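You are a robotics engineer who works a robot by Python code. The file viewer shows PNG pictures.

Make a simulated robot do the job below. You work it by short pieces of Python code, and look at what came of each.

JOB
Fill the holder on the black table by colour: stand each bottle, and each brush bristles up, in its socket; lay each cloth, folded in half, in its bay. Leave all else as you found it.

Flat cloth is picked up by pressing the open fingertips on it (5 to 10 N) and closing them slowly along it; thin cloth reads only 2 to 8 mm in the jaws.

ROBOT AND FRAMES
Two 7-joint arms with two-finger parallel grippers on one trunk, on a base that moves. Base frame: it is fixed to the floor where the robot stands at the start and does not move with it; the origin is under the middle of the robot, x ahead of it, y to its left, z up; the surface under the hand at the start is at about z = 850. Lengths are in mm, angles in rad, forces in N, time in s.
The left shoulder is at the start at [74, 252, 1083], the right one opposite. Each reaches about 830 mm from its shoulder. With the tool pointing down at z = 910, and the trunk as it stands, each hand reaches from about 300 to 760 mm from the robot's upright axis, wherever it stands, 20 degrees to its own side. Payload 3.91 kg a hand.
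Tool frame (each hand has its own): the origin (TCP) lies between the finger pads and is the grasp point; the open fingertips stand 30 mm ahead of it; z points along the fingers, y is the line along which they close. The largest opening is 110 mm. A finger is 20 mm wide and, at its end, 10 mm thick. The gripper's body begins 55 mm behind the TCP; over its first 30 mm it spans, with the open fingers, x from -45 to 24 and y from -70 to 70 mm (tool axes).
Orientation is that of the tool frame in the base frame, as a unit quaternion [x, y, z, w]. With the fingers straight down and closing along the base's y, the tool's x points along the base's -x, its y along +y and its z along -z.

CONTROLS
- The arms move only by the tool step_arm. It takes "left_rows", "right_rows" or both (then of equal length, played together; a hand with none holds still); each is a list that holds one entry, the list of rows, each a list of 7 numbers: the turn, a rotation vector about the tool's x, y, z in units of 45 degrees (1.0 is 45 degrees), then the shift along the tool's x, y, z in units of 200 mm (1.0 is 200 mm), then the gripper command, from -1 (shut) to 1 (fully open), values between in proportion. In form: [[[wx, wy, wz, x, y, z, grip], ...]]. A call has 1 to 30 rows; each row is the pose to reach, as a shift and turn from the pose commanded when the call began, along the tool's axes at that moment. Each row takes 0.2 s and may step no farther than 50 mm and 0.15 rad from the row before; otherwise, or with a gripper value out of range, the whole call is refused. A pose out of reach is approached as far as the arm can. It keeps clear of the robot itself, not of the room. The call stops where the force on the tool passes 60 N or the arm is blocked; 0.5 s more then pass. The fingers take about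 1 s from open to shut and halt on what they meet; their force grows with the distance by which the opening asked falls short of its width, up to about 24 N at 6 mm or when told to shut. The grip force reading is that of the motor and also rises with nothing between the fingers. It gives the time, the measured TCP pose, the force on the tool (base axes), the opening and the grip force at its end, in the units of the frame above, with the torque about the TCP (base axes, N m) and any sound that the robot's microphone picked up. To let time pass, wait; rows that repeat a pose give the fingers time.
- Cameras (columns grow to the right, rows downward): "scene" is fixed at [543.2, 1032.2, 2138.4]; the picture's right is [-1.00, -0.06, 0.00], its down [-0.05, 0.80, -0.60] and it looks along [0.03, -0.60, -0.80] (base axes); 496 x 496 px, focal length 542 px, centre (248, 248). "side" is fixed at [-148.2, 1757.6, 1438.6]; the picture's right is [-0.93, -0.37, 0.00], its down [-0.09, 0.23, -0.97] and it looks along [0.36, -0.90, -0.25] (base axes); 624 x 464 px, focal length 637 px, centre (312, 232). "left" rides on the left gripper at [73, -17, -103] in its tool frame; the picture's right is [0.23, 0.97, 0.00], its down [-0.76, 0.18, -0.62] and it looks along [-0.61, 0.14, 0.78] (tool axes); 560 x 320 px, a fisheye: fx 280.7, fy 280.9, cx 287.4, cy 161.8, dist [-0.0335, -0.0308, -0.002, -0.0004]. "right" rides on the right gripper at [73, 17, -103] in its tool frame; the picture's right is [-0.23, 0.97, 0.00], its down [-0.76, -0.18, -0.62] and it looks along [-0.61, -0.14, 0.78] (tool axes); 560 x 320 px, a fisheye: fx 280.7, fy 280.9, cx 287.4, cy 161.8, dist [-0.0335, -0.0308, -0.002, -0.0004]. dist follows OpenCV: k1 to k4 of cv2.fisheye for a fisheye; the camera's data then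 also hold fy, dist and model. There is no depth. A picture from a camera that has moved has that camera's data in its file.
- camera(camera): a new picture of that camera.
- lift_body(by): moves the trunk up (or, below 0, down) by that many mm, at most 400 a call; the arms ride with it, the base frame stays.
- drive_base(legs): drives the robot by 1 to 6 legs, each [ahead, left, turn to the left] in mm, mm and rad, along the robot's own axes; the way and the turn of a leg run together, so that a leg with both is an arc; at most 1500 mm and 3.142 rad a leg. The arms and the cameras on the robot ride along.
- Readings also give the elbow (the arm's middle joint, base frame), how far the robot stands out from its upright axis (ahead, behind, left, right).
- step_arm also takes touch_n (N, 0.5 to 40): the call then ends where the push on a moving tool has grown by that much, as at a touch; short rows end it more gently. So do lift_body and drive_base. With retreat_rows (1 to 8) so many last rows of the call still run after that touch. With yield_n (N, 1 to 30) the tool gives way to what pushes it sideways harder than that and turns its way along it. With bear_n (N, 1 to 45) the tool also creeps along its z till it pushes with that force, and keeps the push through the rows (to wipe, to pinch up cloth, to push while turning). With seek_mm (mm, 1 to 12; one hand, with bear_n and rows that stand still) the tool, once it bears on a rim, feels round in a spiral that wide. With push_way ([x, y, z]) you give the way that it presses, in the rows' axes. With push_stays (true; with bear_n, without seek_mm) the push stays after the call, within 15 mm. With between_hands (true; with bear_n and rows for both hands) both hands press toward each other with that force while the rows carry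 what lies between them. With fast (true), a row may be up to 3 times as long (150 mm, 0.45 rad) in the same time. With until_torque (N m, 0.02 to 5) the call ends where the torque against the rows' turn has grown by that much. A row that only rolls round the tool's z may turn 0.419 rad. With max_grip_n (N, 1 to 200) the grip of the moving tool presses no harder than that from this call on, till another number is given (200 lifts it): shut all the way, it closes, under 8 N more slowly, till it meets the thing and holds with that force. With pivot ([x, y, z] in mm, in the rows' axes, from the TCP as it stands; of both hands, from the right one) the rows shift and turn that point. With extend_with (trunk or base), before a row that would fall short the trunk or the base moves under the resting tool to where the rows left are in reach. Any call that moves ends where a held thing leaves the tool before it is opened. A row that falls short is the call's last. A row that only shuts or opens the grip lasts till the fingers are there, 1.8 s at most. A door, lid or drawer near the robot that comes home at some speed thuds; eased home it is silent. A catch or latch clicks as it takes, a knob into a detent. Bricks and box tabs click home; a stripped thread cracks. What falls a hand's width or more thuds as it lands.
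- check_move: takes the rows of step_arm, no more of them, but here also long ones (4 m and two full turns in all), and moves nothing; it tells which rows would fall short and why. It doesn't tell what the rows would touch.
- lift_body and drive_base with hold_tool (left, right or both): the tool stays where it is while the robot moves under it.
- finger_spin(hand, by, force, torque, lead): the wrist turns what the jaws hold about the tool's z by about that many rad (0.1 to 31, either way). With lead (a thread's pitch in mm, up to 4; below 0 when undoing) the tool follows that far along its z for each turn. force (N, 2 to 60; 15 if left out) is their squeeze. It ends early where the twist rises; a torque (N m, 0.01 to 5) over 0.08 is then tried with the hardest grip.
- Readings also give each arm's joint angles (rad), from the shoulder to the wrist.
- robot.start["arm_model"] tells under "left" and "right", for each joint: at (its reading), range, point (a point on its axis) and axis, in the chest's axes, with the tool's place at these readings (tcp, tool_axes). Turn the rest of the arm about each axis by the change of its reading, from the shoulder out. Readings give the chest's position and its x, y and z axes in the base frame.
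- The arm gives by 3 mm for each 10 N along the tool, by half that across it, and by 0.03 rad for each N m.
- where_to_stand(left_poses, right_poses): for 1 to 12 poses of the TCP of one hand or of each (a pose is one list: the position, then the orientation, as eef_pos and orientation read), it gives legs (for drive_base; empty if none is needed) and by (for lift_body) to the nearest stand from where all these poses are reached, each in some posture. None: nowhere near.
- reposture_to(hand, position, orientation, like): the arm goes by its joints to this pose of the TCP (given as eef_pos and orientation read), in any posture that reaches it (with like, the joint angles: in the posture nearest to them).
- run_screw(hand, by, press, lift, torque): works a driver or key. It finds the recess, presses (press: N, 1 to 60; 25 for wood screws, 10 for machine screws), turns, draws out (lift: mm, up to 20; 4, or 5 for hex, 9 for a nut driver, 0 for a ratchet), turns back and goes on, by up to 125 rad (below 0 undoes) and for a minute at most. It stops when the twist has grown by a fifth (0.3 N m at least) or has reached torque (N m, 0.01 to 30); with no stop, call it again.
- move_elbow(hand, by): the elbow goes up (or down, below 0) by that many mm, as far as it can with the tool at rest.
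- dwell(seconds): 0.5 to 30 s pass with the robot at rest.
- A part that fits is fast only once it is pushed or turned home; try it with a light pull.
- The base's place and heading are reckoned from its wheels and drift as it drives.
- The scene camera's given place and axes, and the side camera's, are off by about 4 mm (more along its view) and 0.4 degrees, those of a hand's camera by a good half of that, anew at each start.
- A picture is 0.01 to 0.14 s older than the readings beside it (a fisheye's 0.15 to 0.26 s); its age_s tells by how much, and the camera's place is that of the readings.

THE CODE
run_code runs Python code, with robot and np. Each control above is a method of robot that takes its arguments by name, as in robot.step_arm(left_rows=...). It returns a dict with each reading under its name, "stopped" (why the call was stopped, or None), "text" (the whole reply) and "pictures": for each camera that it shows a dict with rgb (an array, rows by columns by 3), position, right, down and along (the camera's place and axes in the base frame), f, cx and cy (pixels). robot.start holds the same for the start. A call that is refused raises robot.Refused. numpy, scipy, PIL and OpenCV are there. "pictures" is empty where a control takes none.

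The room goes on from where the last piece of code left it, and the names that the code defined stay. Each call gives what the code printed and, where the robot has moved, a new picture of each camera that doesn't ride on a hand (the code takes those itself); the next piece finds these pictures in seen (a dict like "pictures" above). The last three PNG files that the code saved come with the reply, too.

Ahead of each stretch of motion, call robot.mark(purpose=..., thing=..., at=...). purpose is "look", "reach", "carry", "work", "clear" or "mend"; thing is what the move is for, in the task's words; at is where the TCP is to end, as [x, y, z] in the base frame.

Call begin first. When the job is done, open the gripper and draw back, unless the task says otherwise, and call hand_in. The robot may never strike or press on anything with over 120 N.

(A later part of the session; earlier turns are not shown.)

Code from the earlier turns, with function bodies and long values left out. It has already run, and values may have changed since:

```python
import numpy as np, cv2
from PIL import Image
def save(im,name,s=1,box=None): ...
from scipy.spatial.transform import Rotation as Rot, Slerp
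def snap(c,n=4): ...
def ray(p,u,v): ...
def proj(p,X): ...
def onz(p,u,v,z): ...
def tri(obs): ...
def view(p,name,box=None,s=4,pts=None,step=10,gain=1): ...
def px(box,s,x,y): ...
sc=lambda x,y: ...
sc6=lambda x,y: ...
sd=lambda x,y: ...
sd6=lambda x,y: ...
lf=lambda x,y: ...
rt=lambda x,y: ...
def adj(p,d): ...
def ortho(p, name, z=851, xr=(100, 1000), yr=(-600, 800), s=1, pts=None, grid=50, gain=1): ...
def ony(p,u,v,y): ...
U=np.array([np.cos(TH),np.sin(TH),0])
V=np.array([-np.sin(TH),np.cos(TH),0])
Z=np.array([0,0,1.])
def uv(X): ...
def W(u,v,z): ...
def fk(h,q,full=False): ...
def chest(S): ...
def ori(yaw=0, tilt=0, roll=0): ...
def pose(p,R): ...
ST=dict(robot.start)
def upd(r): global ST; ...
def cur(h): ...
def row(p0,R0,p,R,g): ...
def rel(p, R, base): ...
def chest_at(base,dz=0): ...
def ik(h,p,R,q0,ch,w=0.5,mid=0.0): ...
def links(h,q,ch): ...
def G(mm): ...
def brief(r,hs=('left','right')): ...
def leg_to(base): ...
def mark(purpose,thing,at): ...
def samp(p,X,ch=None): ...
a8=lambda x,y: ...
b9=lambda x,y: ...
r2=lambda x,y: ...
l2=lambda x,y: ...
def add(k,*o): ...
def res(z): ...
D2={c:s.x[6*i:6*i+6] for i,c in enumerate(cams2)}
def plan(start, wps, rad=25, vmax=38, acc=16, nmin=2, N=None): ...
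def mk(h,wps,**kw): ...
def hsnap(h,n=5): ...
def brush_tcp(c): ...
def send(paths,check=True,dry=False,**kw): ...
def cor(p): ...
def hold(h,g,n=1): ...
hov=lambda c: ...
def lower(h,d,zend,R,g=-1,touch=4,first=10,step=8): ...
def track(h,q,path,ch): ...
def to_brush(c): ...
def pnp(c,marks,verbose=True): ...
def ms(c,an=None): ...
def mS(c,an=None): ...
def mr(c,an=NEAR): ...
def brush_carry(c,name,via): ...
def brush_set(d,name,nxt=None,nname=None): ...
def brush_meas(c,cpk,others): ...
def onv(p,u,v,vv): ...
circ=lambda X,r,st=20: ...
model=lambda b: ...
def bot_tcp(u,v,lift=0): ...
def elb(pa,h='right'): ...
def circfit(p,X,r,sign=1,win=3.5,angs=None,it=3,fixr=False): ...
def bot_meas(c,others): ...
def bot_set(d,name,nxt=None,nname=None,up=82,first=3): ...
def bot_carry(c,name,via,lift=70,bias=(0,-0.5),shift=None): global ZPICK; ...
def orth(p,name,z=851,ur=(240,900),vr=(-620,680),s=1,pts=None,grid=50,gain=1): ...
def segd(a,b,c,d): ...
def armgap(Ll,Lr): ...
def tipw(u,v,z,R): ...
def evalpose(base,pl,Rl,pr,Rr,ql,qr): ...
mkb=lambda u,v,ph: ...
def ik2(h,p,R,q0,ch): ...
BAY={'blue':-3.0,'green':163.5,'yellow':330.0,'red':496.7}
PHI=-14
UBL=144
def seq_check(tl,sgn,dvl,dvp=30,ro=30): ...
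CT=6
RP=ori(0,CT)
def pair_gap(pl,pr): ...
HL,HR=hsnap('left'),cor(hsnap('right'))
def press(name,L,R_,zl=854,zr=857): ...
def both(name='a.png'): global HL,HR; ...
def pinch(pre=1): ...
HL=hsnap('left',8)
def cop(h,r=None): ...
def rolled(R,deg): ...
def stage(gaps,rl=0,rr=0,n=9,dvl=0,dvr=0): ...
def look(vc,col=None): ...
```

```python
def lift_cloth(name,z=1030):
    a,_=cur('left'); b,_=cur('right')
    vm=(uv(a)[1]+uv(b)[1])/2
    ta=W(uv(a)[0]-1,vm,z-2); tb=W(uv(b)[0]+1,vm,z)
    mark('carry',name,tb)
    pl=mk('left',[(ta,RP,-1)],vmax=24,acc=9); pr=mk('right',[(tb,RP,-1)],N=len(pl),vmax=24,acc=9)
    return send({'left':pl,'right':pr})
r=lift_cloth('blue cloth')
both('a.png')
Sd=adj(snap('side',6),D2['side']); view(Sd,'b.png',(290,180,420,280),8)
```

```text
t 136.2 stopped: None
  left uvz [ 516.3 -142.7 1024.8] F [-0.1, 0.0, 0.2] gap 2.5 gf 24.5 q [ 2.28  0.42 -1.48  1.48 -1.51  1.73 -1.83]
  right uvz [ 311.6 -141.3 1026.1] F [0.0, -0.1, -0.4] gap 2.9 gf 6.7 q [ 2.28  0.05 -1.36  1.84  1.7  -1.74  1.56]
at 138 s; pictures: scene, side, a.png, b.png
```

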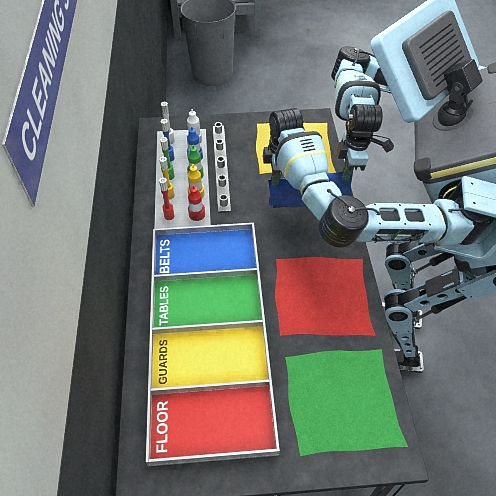

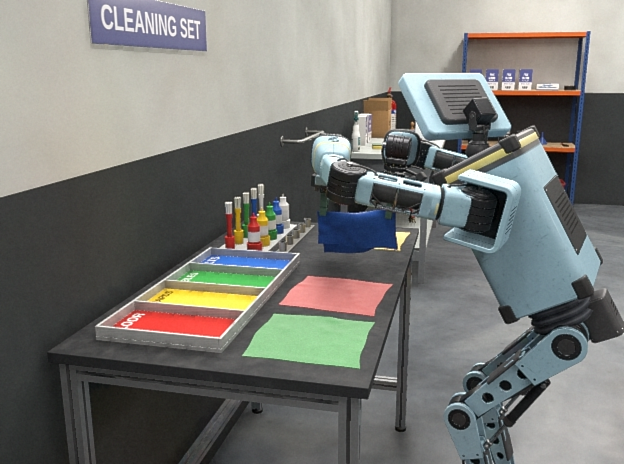

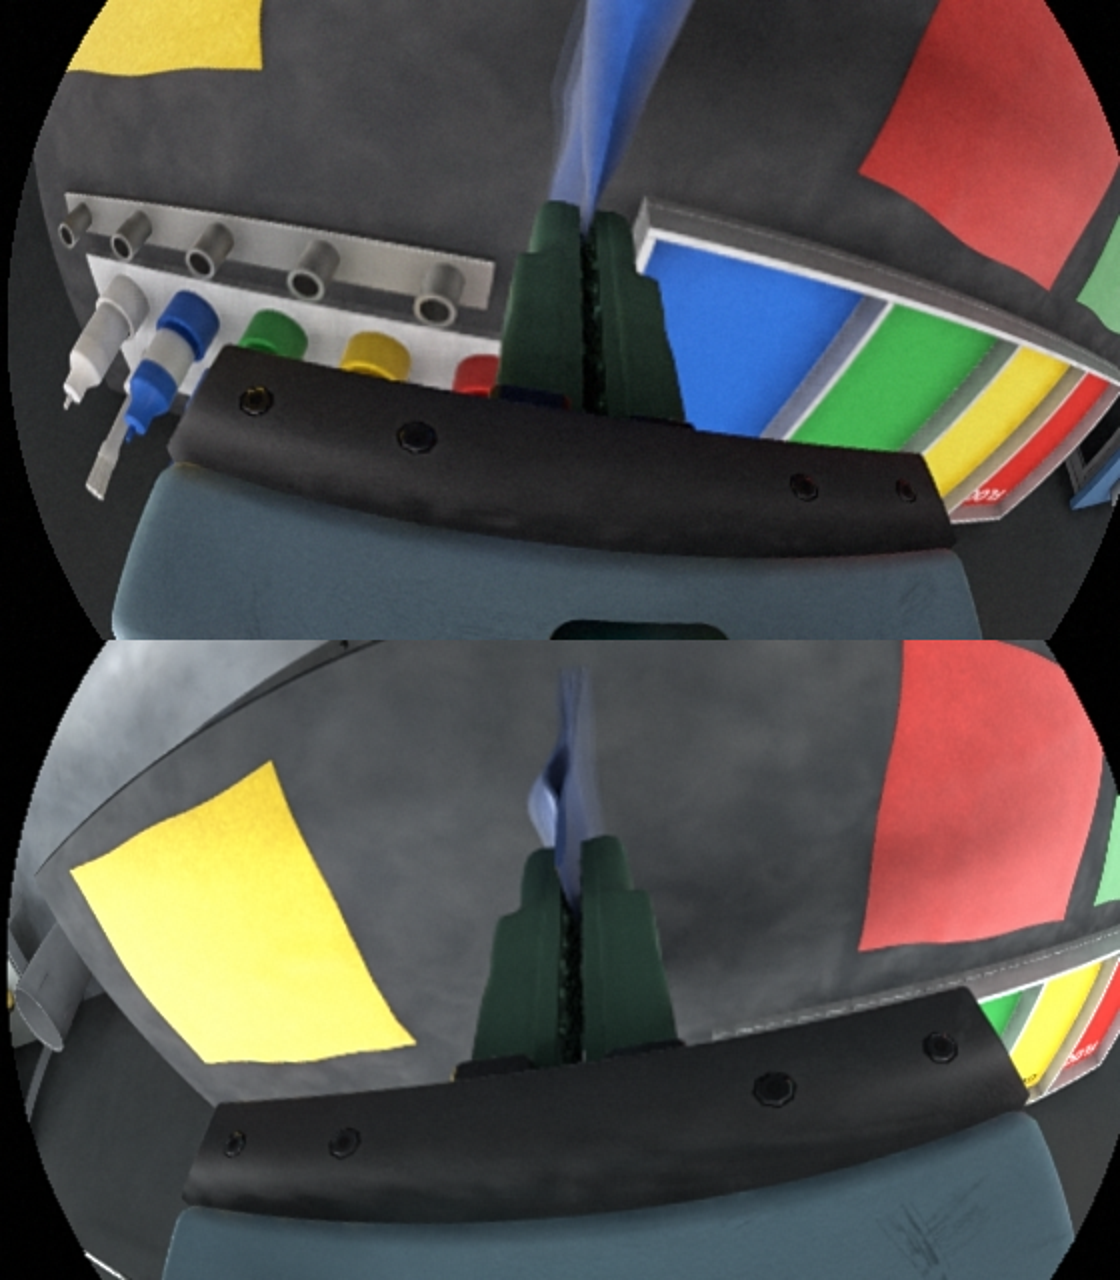

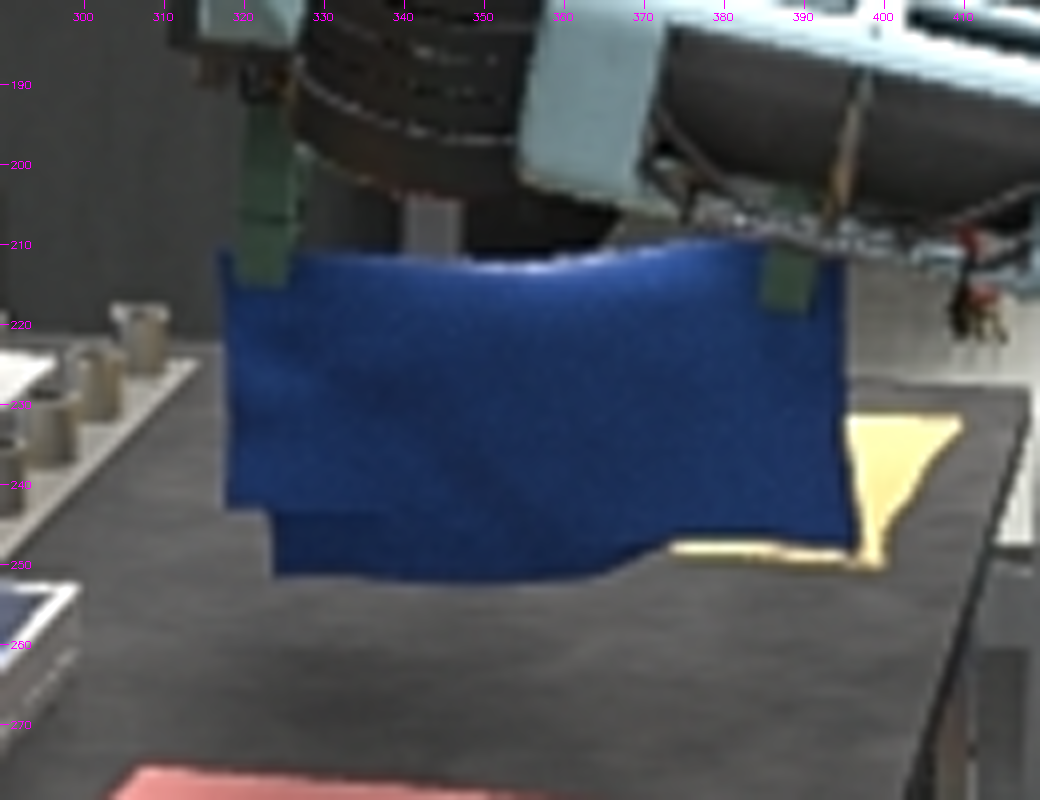

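```python
Bl=mkb(UBL,BAY['blue']+128,PHI)
mark('carry','blue cloth',tipw(627,BAY['blue']+24,878,ori(0,CT,-30)))
r=send({h:mk(h,[(cur(h)[0]+Z*28,RP,-1)],N=3) for h in('left','right')})
r=upd(robot.drive_base(legs=[leg_to(Bl)])); brief(r); print(r['robot x, y, heading'],Bl)
both('a.png')
Sd=adj(snap('side',4),D2['side']); view(Sd,'b.png',(180,160,380,310),6)
_=orth(HL,'c.png',z=883,ur=(620,920),vr=(-130,280),s=3,gain=1.4)
```

```text
t 139.3 stopped: None
  left uvz [ 516.6 -142.3 1052.5] F [-0.5, 0.0, -0.1] gap 2.5 gf 23.9 q [ 2.33  0.4  -1.46  1.44 -1.48  1.77 -1.85]
  right uvz [ 311.9 -141.8 1054.8] F [-0.1, -0.4, -0.1] gap 2.9 gf 6.4 q [ 2.37  0.06 -1.36  1.81  1.78 -1.72  1.54]
t 142.6 stopped: None
  left uvz [ 723.5   97.1 1052.3] F [-0.1, 0.3, 0.0] gap 2.5 gf 24.0 q [ 2.33  0.4  -1.46  1.44 -1.48  1.77 -1.85]
  right uvz [ 519.    97.4 1054.3] F [0.3, -0.1, -0.4] gap 2.9 gf 6.9 q [ 2.37  0.06 -1.36  1.81  1.78 -1.72  1.54]
[123.2, 142.0, -0.105] [125.38 143.67  -0.11]
at 144 s; pictures: scene, side, a.png, b.png, c.png
```

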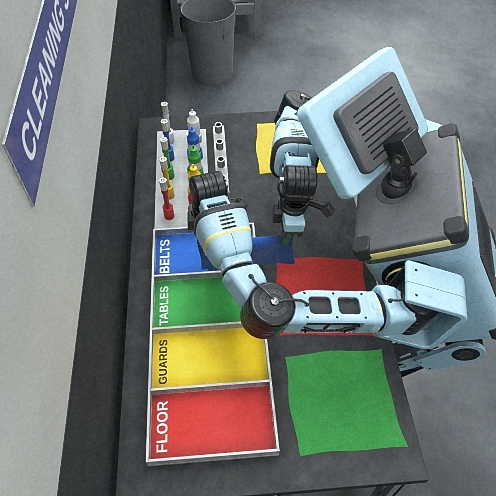

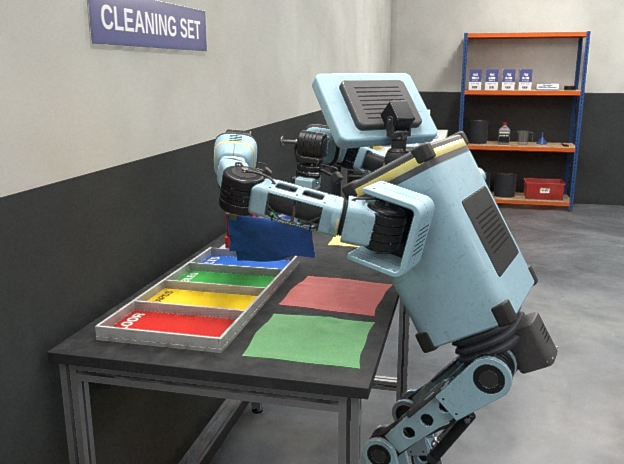

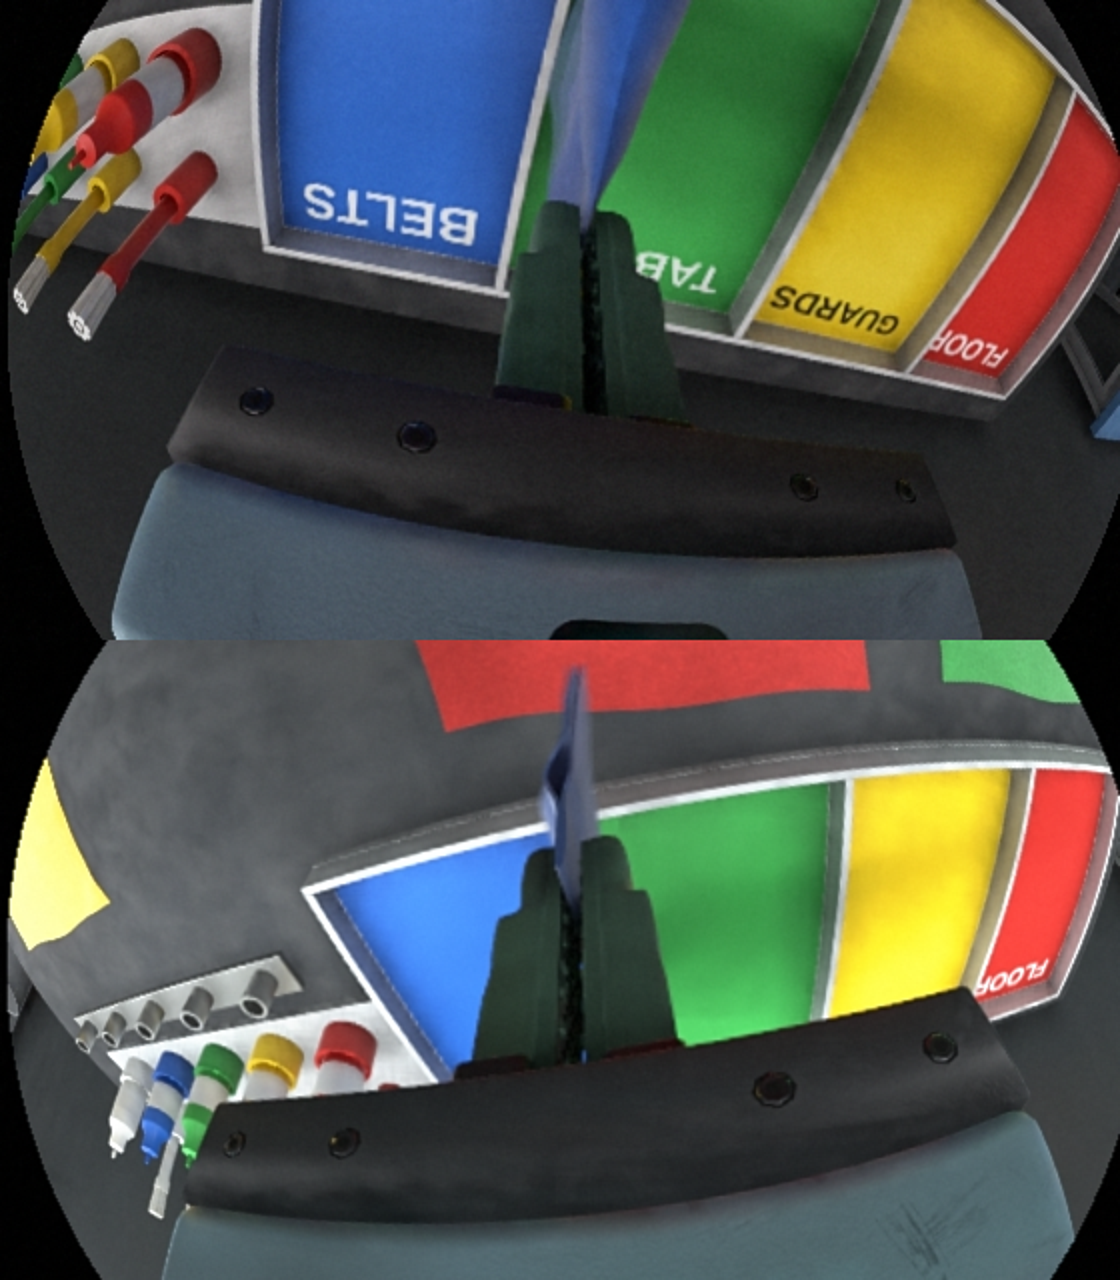

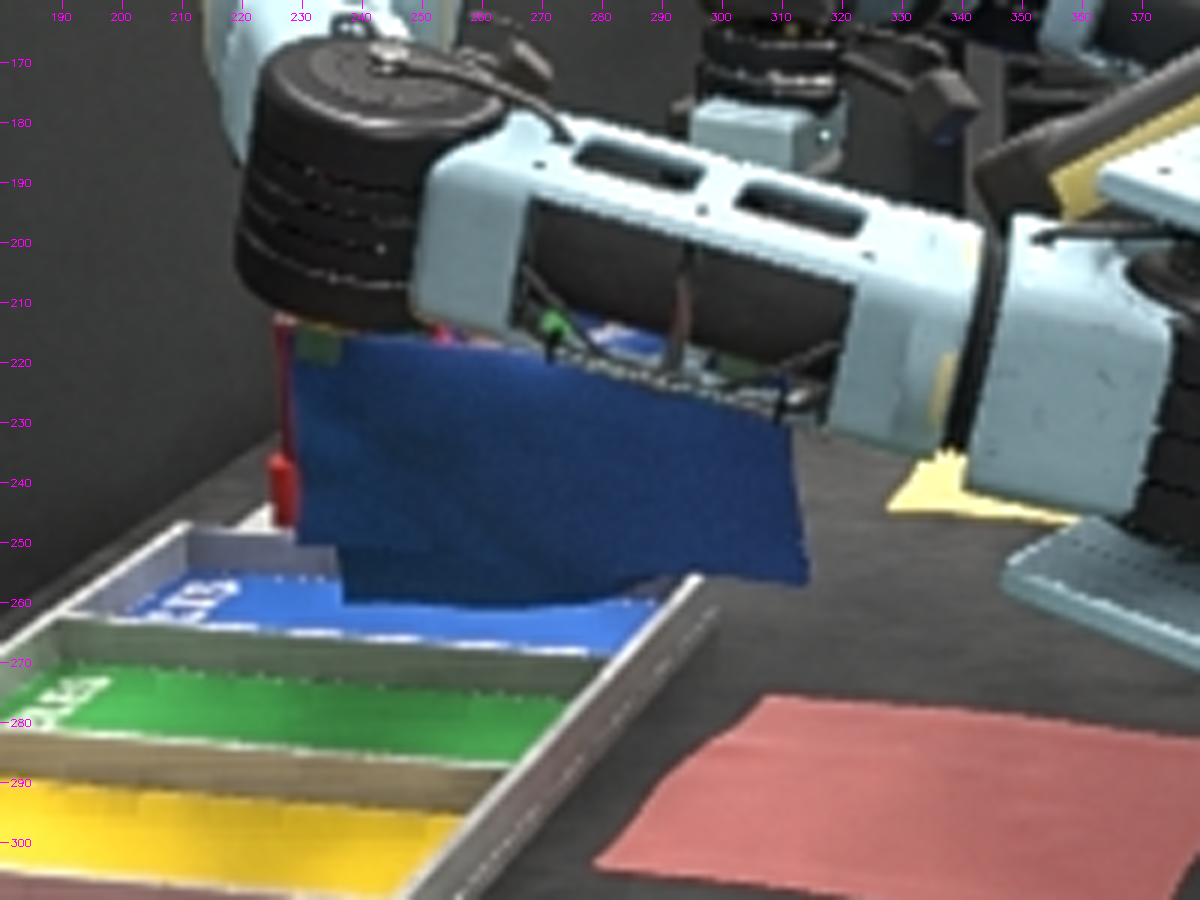

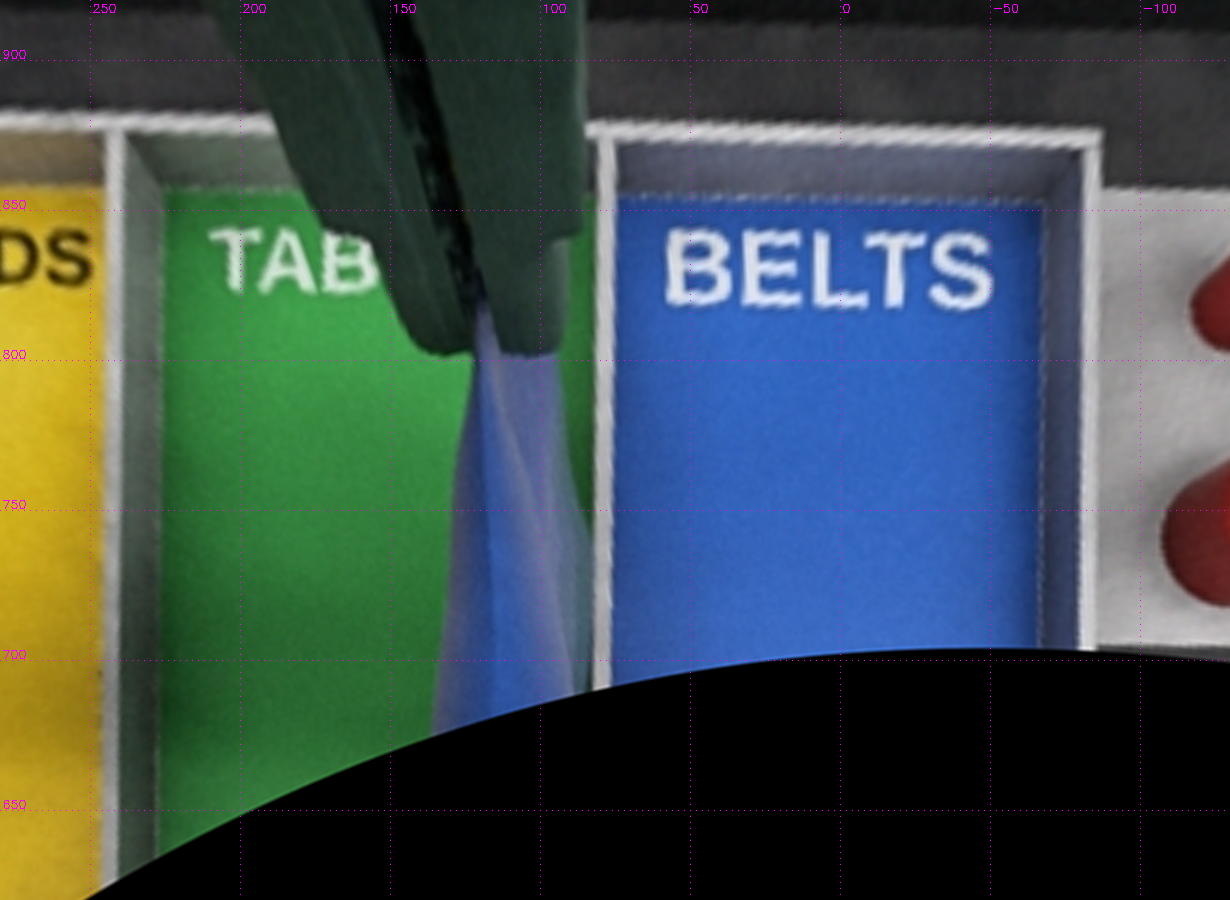

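```python
RL=lambda s:ori(0,CT,-s*30)
FLOOR={'left':854.5,'right':858.0}
def lay_start(c,s,uF,sep,v0,h0,skew=0):
    P={}; R=RL(s)
    for h,u,dv in(('left',uF,0),('right',uF-sep,-skew)):
        t=tipw(u,c+s*(v0+dv),FLOOR[h]+h0,R)
        P[h]=[(t+Z*36,R,-1,30),(t,R,-1)]
    pl=mk('left',P['left'],vmax=30,acc=9); pr=mk('right',P['right'],N=len(pl),vmax=30,acc=9)
    pair_gap(pl,pr)
    return send({'left':pl,'right':pr})
cB=BAY['blue']-1.0
r=lay_start(cB,1,838,204,-64,130,skew=4)
both('a.png')
Sd=adj(snap('side',4),D2['side']); view(Sd,'b.png',(180,160,380,310),6)
Sc=adj(snap('scene',4),D2['scene']); view(Sc,'c.png',(135,160,295,300),7)
```

```text
gap 142 elbow z 1120 1186 end [ 2.16  0.01 -1.31  0.6  -1.49  1.3  -2.29] [ 2.39  0.14 -1.67  1.56  1.53 -1.94  1.06]
t 146.8 stopped: None
  left uvz [ 834.7  -53.7 1010. ] F [0.0, -0.1, 0.1] gap 2.5 gf 24.1 q [ 2.15  0.01 -1.31  0.61 -1.49  1.3  -2.28]
  right uvz [ 630.5  -57.7 1014. ] F [-0.3, -0.2, 0.0] gap 2.9 gf 6.5 q [ 2.51  0.12 -1.82  1.56  1.65 -1.81  1.06]
at 148 s; pictures: scene, side, a.png, b.png, c.png
```

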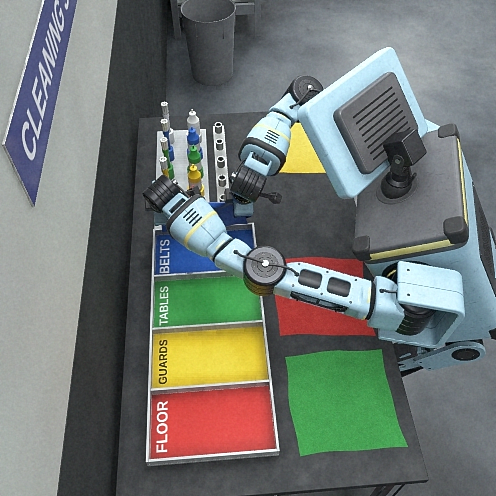

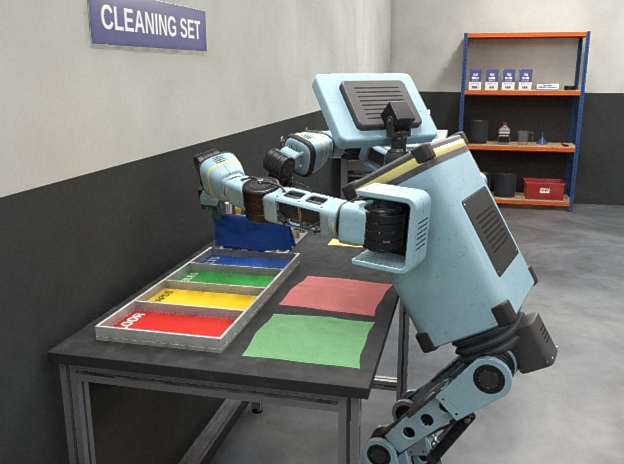

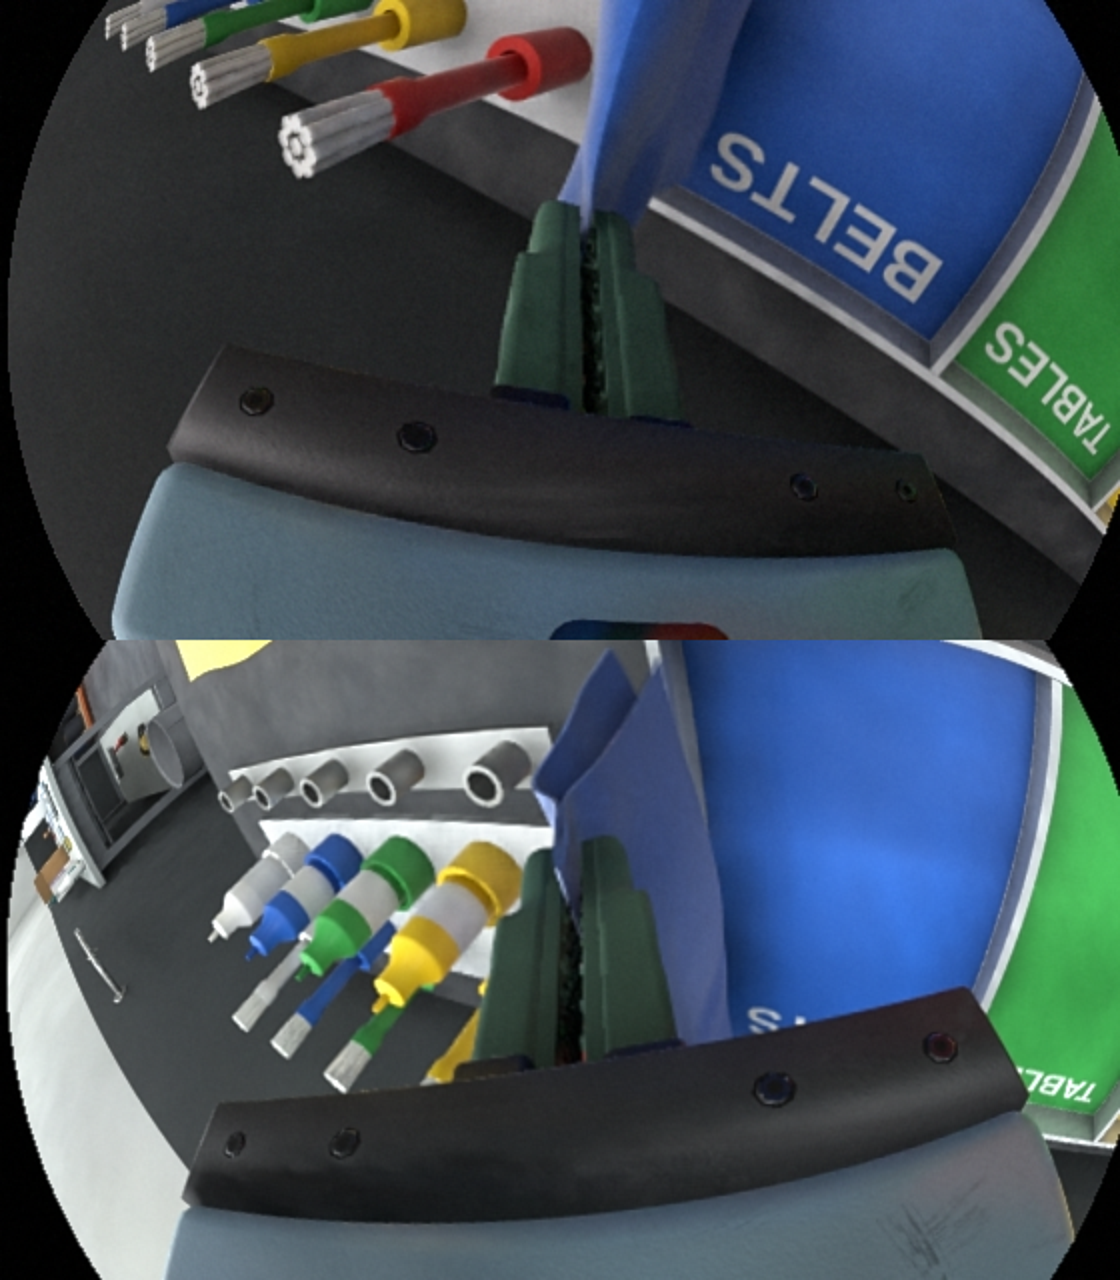

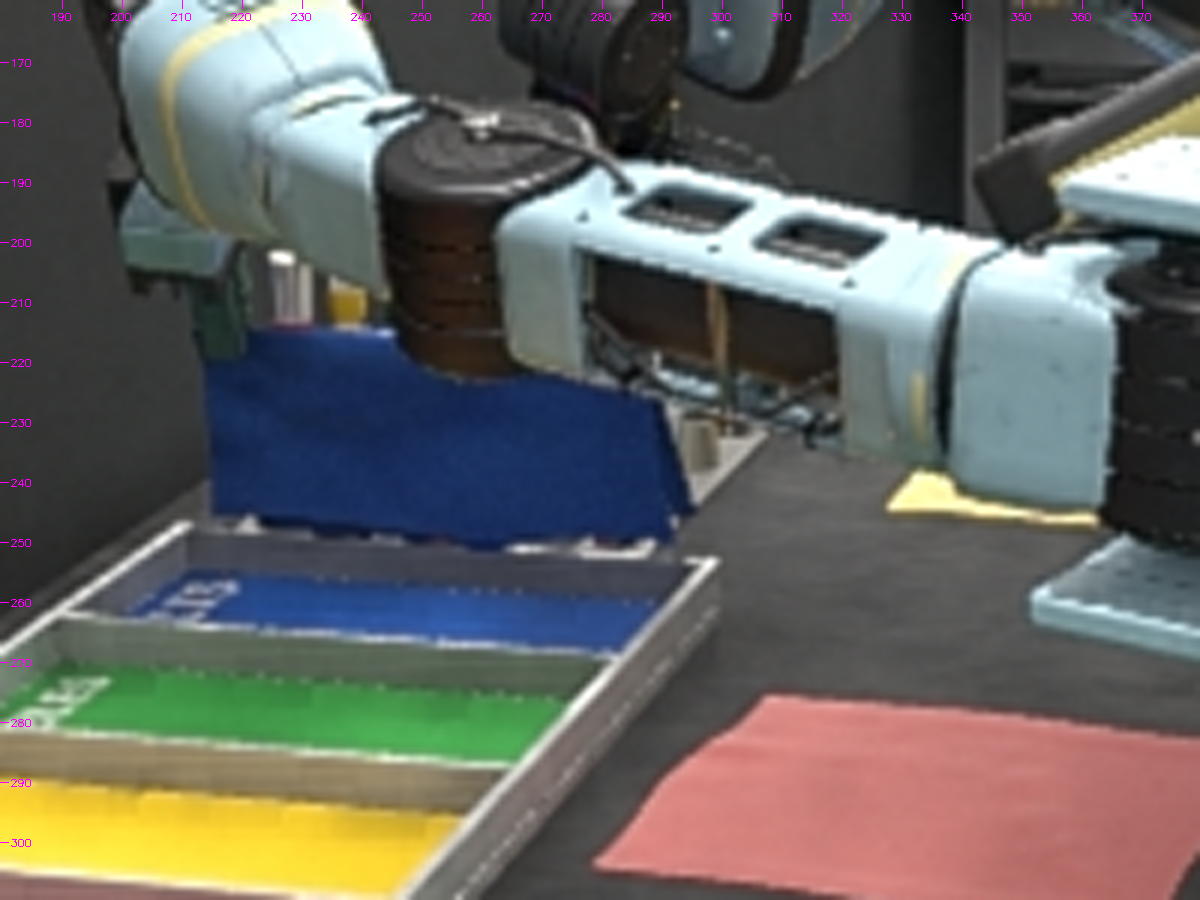

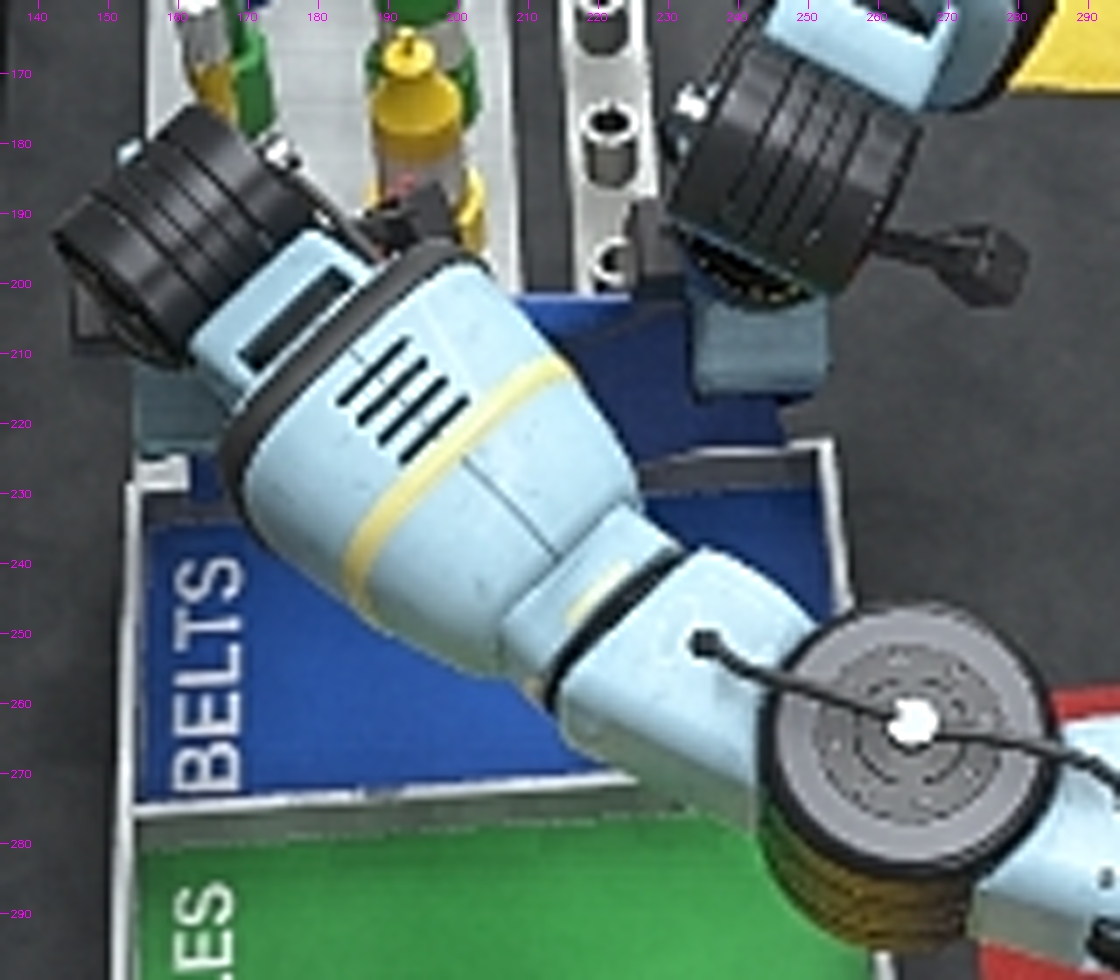

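```python
def lay(c,s,uF,sep,pts,skew=0,vmax=17):
    P={}; R=RL(s)
    for h,u,dv in(('left',uF,0),('right',uF-sep,-skew)):
        P[h]=[(tipw(u,c+s*(v+dv),FLOOR[h]+hh,R),R,-1,12) for v,hh in pts]
    pl=mk('left',P['left'],vmax=vmax,acc=8); pr=mk('right',P['right'],N=len(pl),vmax=vmax,acc=8)
    pair_gap(pl,pr)
    return send({'left':pl,'right':pr})
mark('work','blue cloth',tipw(634,cB+36,875,RL(1)))
r=lay(cB,1,838,204,[(-47,126),(-39,110),(-19,92),(5,65),(27,38),(42,17)],skew=7)
both('a.png')
Sd=adj(snap('side',4),D2['side']); view(Sd,'b.png',(160,200,320,310),7)
_=orth(HR,'c.png',z=862,ur=(560,900),vr=(-130,130),s=3)
```

```text
gap 147 elbow z 1046 1150 end [ 1.93  0.39 -1.35  1.09 -1.54  1.16 -2.24] [ 2.31 -0.19 -1.9   1.35  1.59 -1.72  1.21]
t 150.8 stopped: None
  left uvz [835.   53.7 897.8] F [0.1, 0.0, 0.3] gap 2.5 gf 24.4 q [ 1.93  0.39 -1.34  1.08 -1.54  1.17 -2.25]
  right uvz [631.   46.7 900.4] F [-0.7, -0.1, -0.2] gap 2.9 gf 6.6 q [ 2.31 -0.19 -1.91  1.35  1.59 -1.71  1.22]
at 151 s; pictures: scene, side, a.png, b.png, c.png
```

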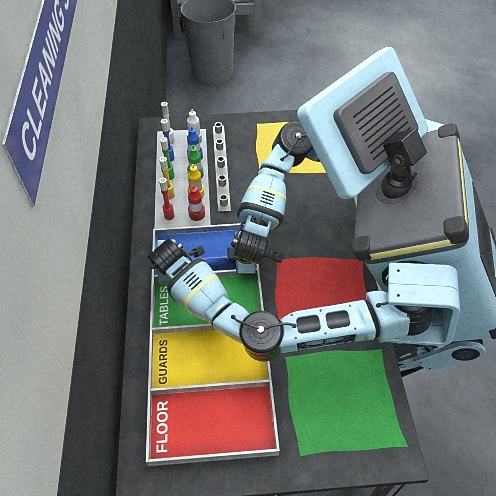

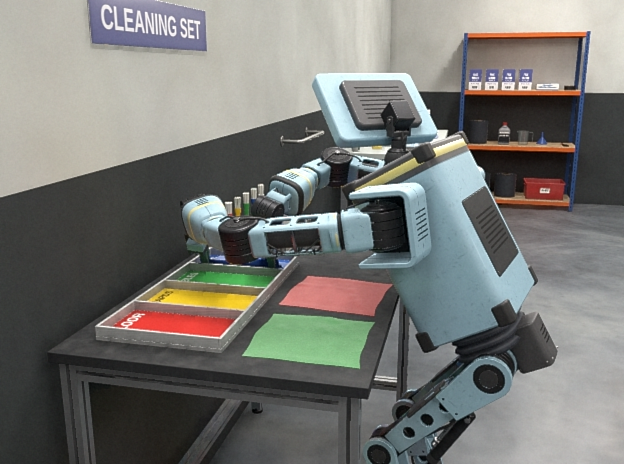

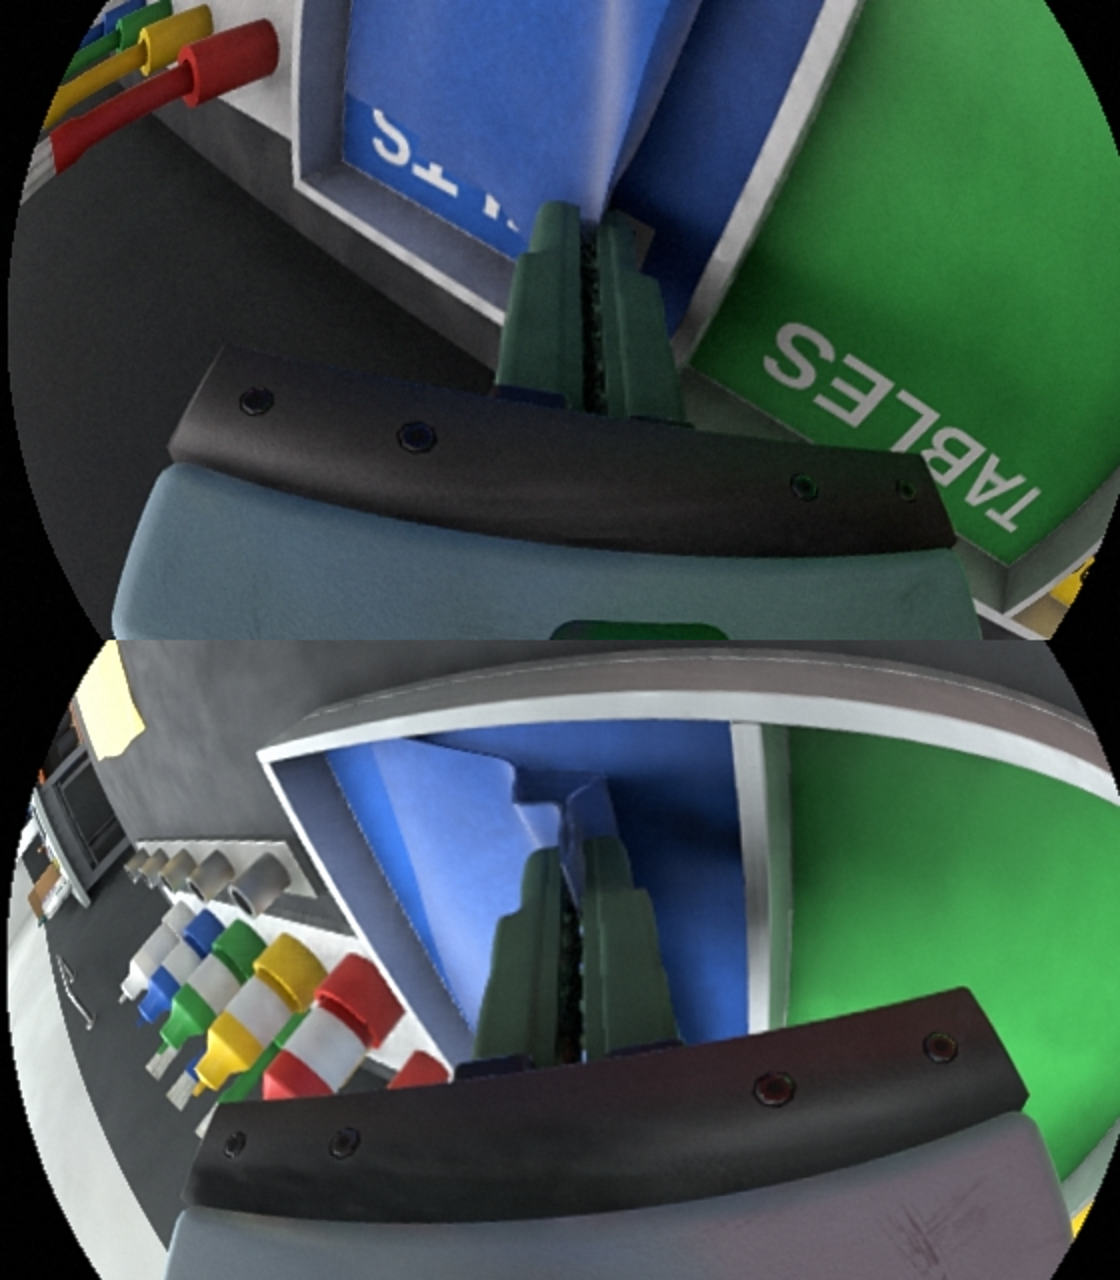

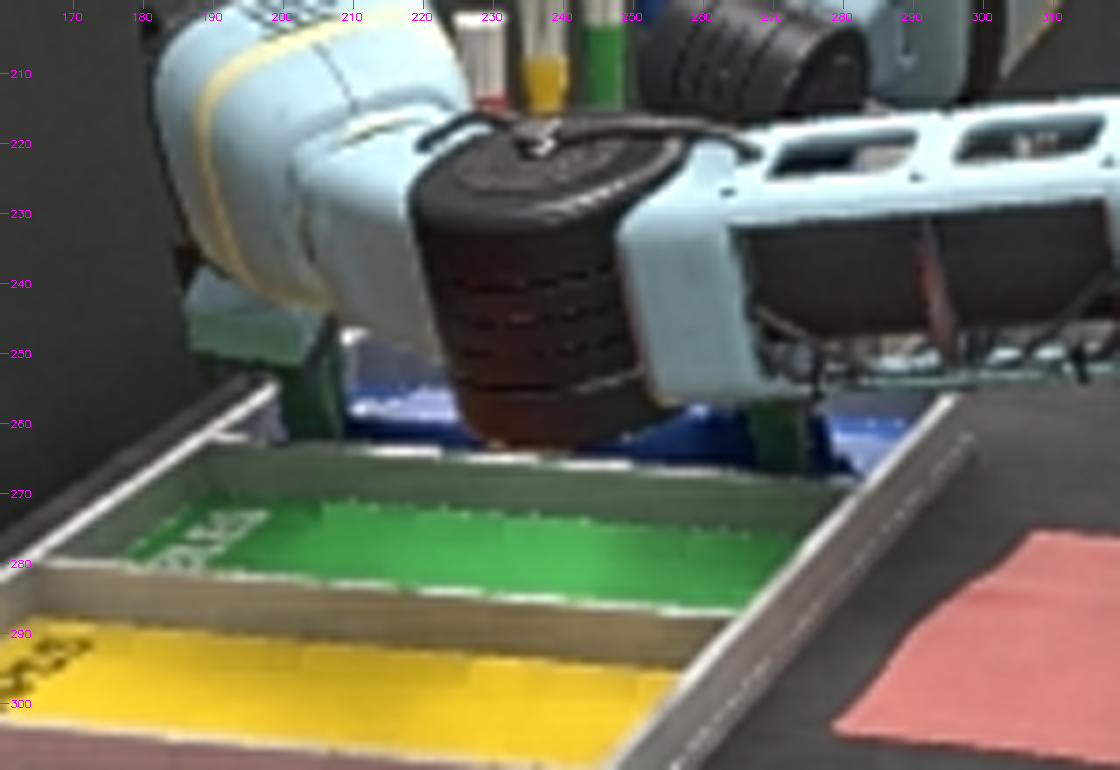

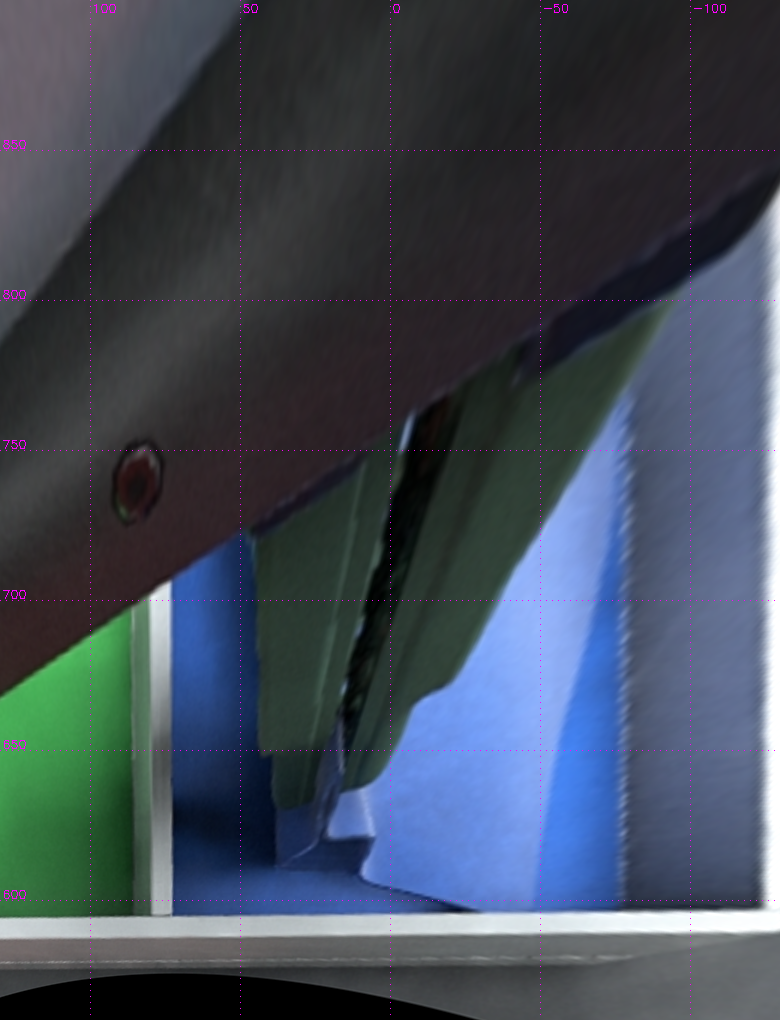

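```python
R=RL(1)
r=send({'left':mk('left',[(cur('left')[0]+V*15,R,-1)],N=3),'right':mk('right',[(cur('right')[0]+V*3,R,-1)],N=3)})
both('a.png')
_=orth(HL,'c.png',z=858,ur=(740,900),vr=(-130,130),s=4,gain=1.6)
```

```text
t 151.7 stopped: None
  left uvz [835.5  68.6 898.4] F [-0.1, -0.1, 0.6] gap 2.5 gf 24.3 q [ 1.92  0.44 -1.33  1.12 -1.54  1.17 -2.24]
  right uvz [631.3  49.2 900.3] F [-0.5, -0.2, -0.1] gap 2.9 gf 6.5 q [ 2.31 -0.2  -1.91  1.34  1.59 -1.71  1.2 ]
at 152 s; pictures: scene, side, a.png, c.png
```

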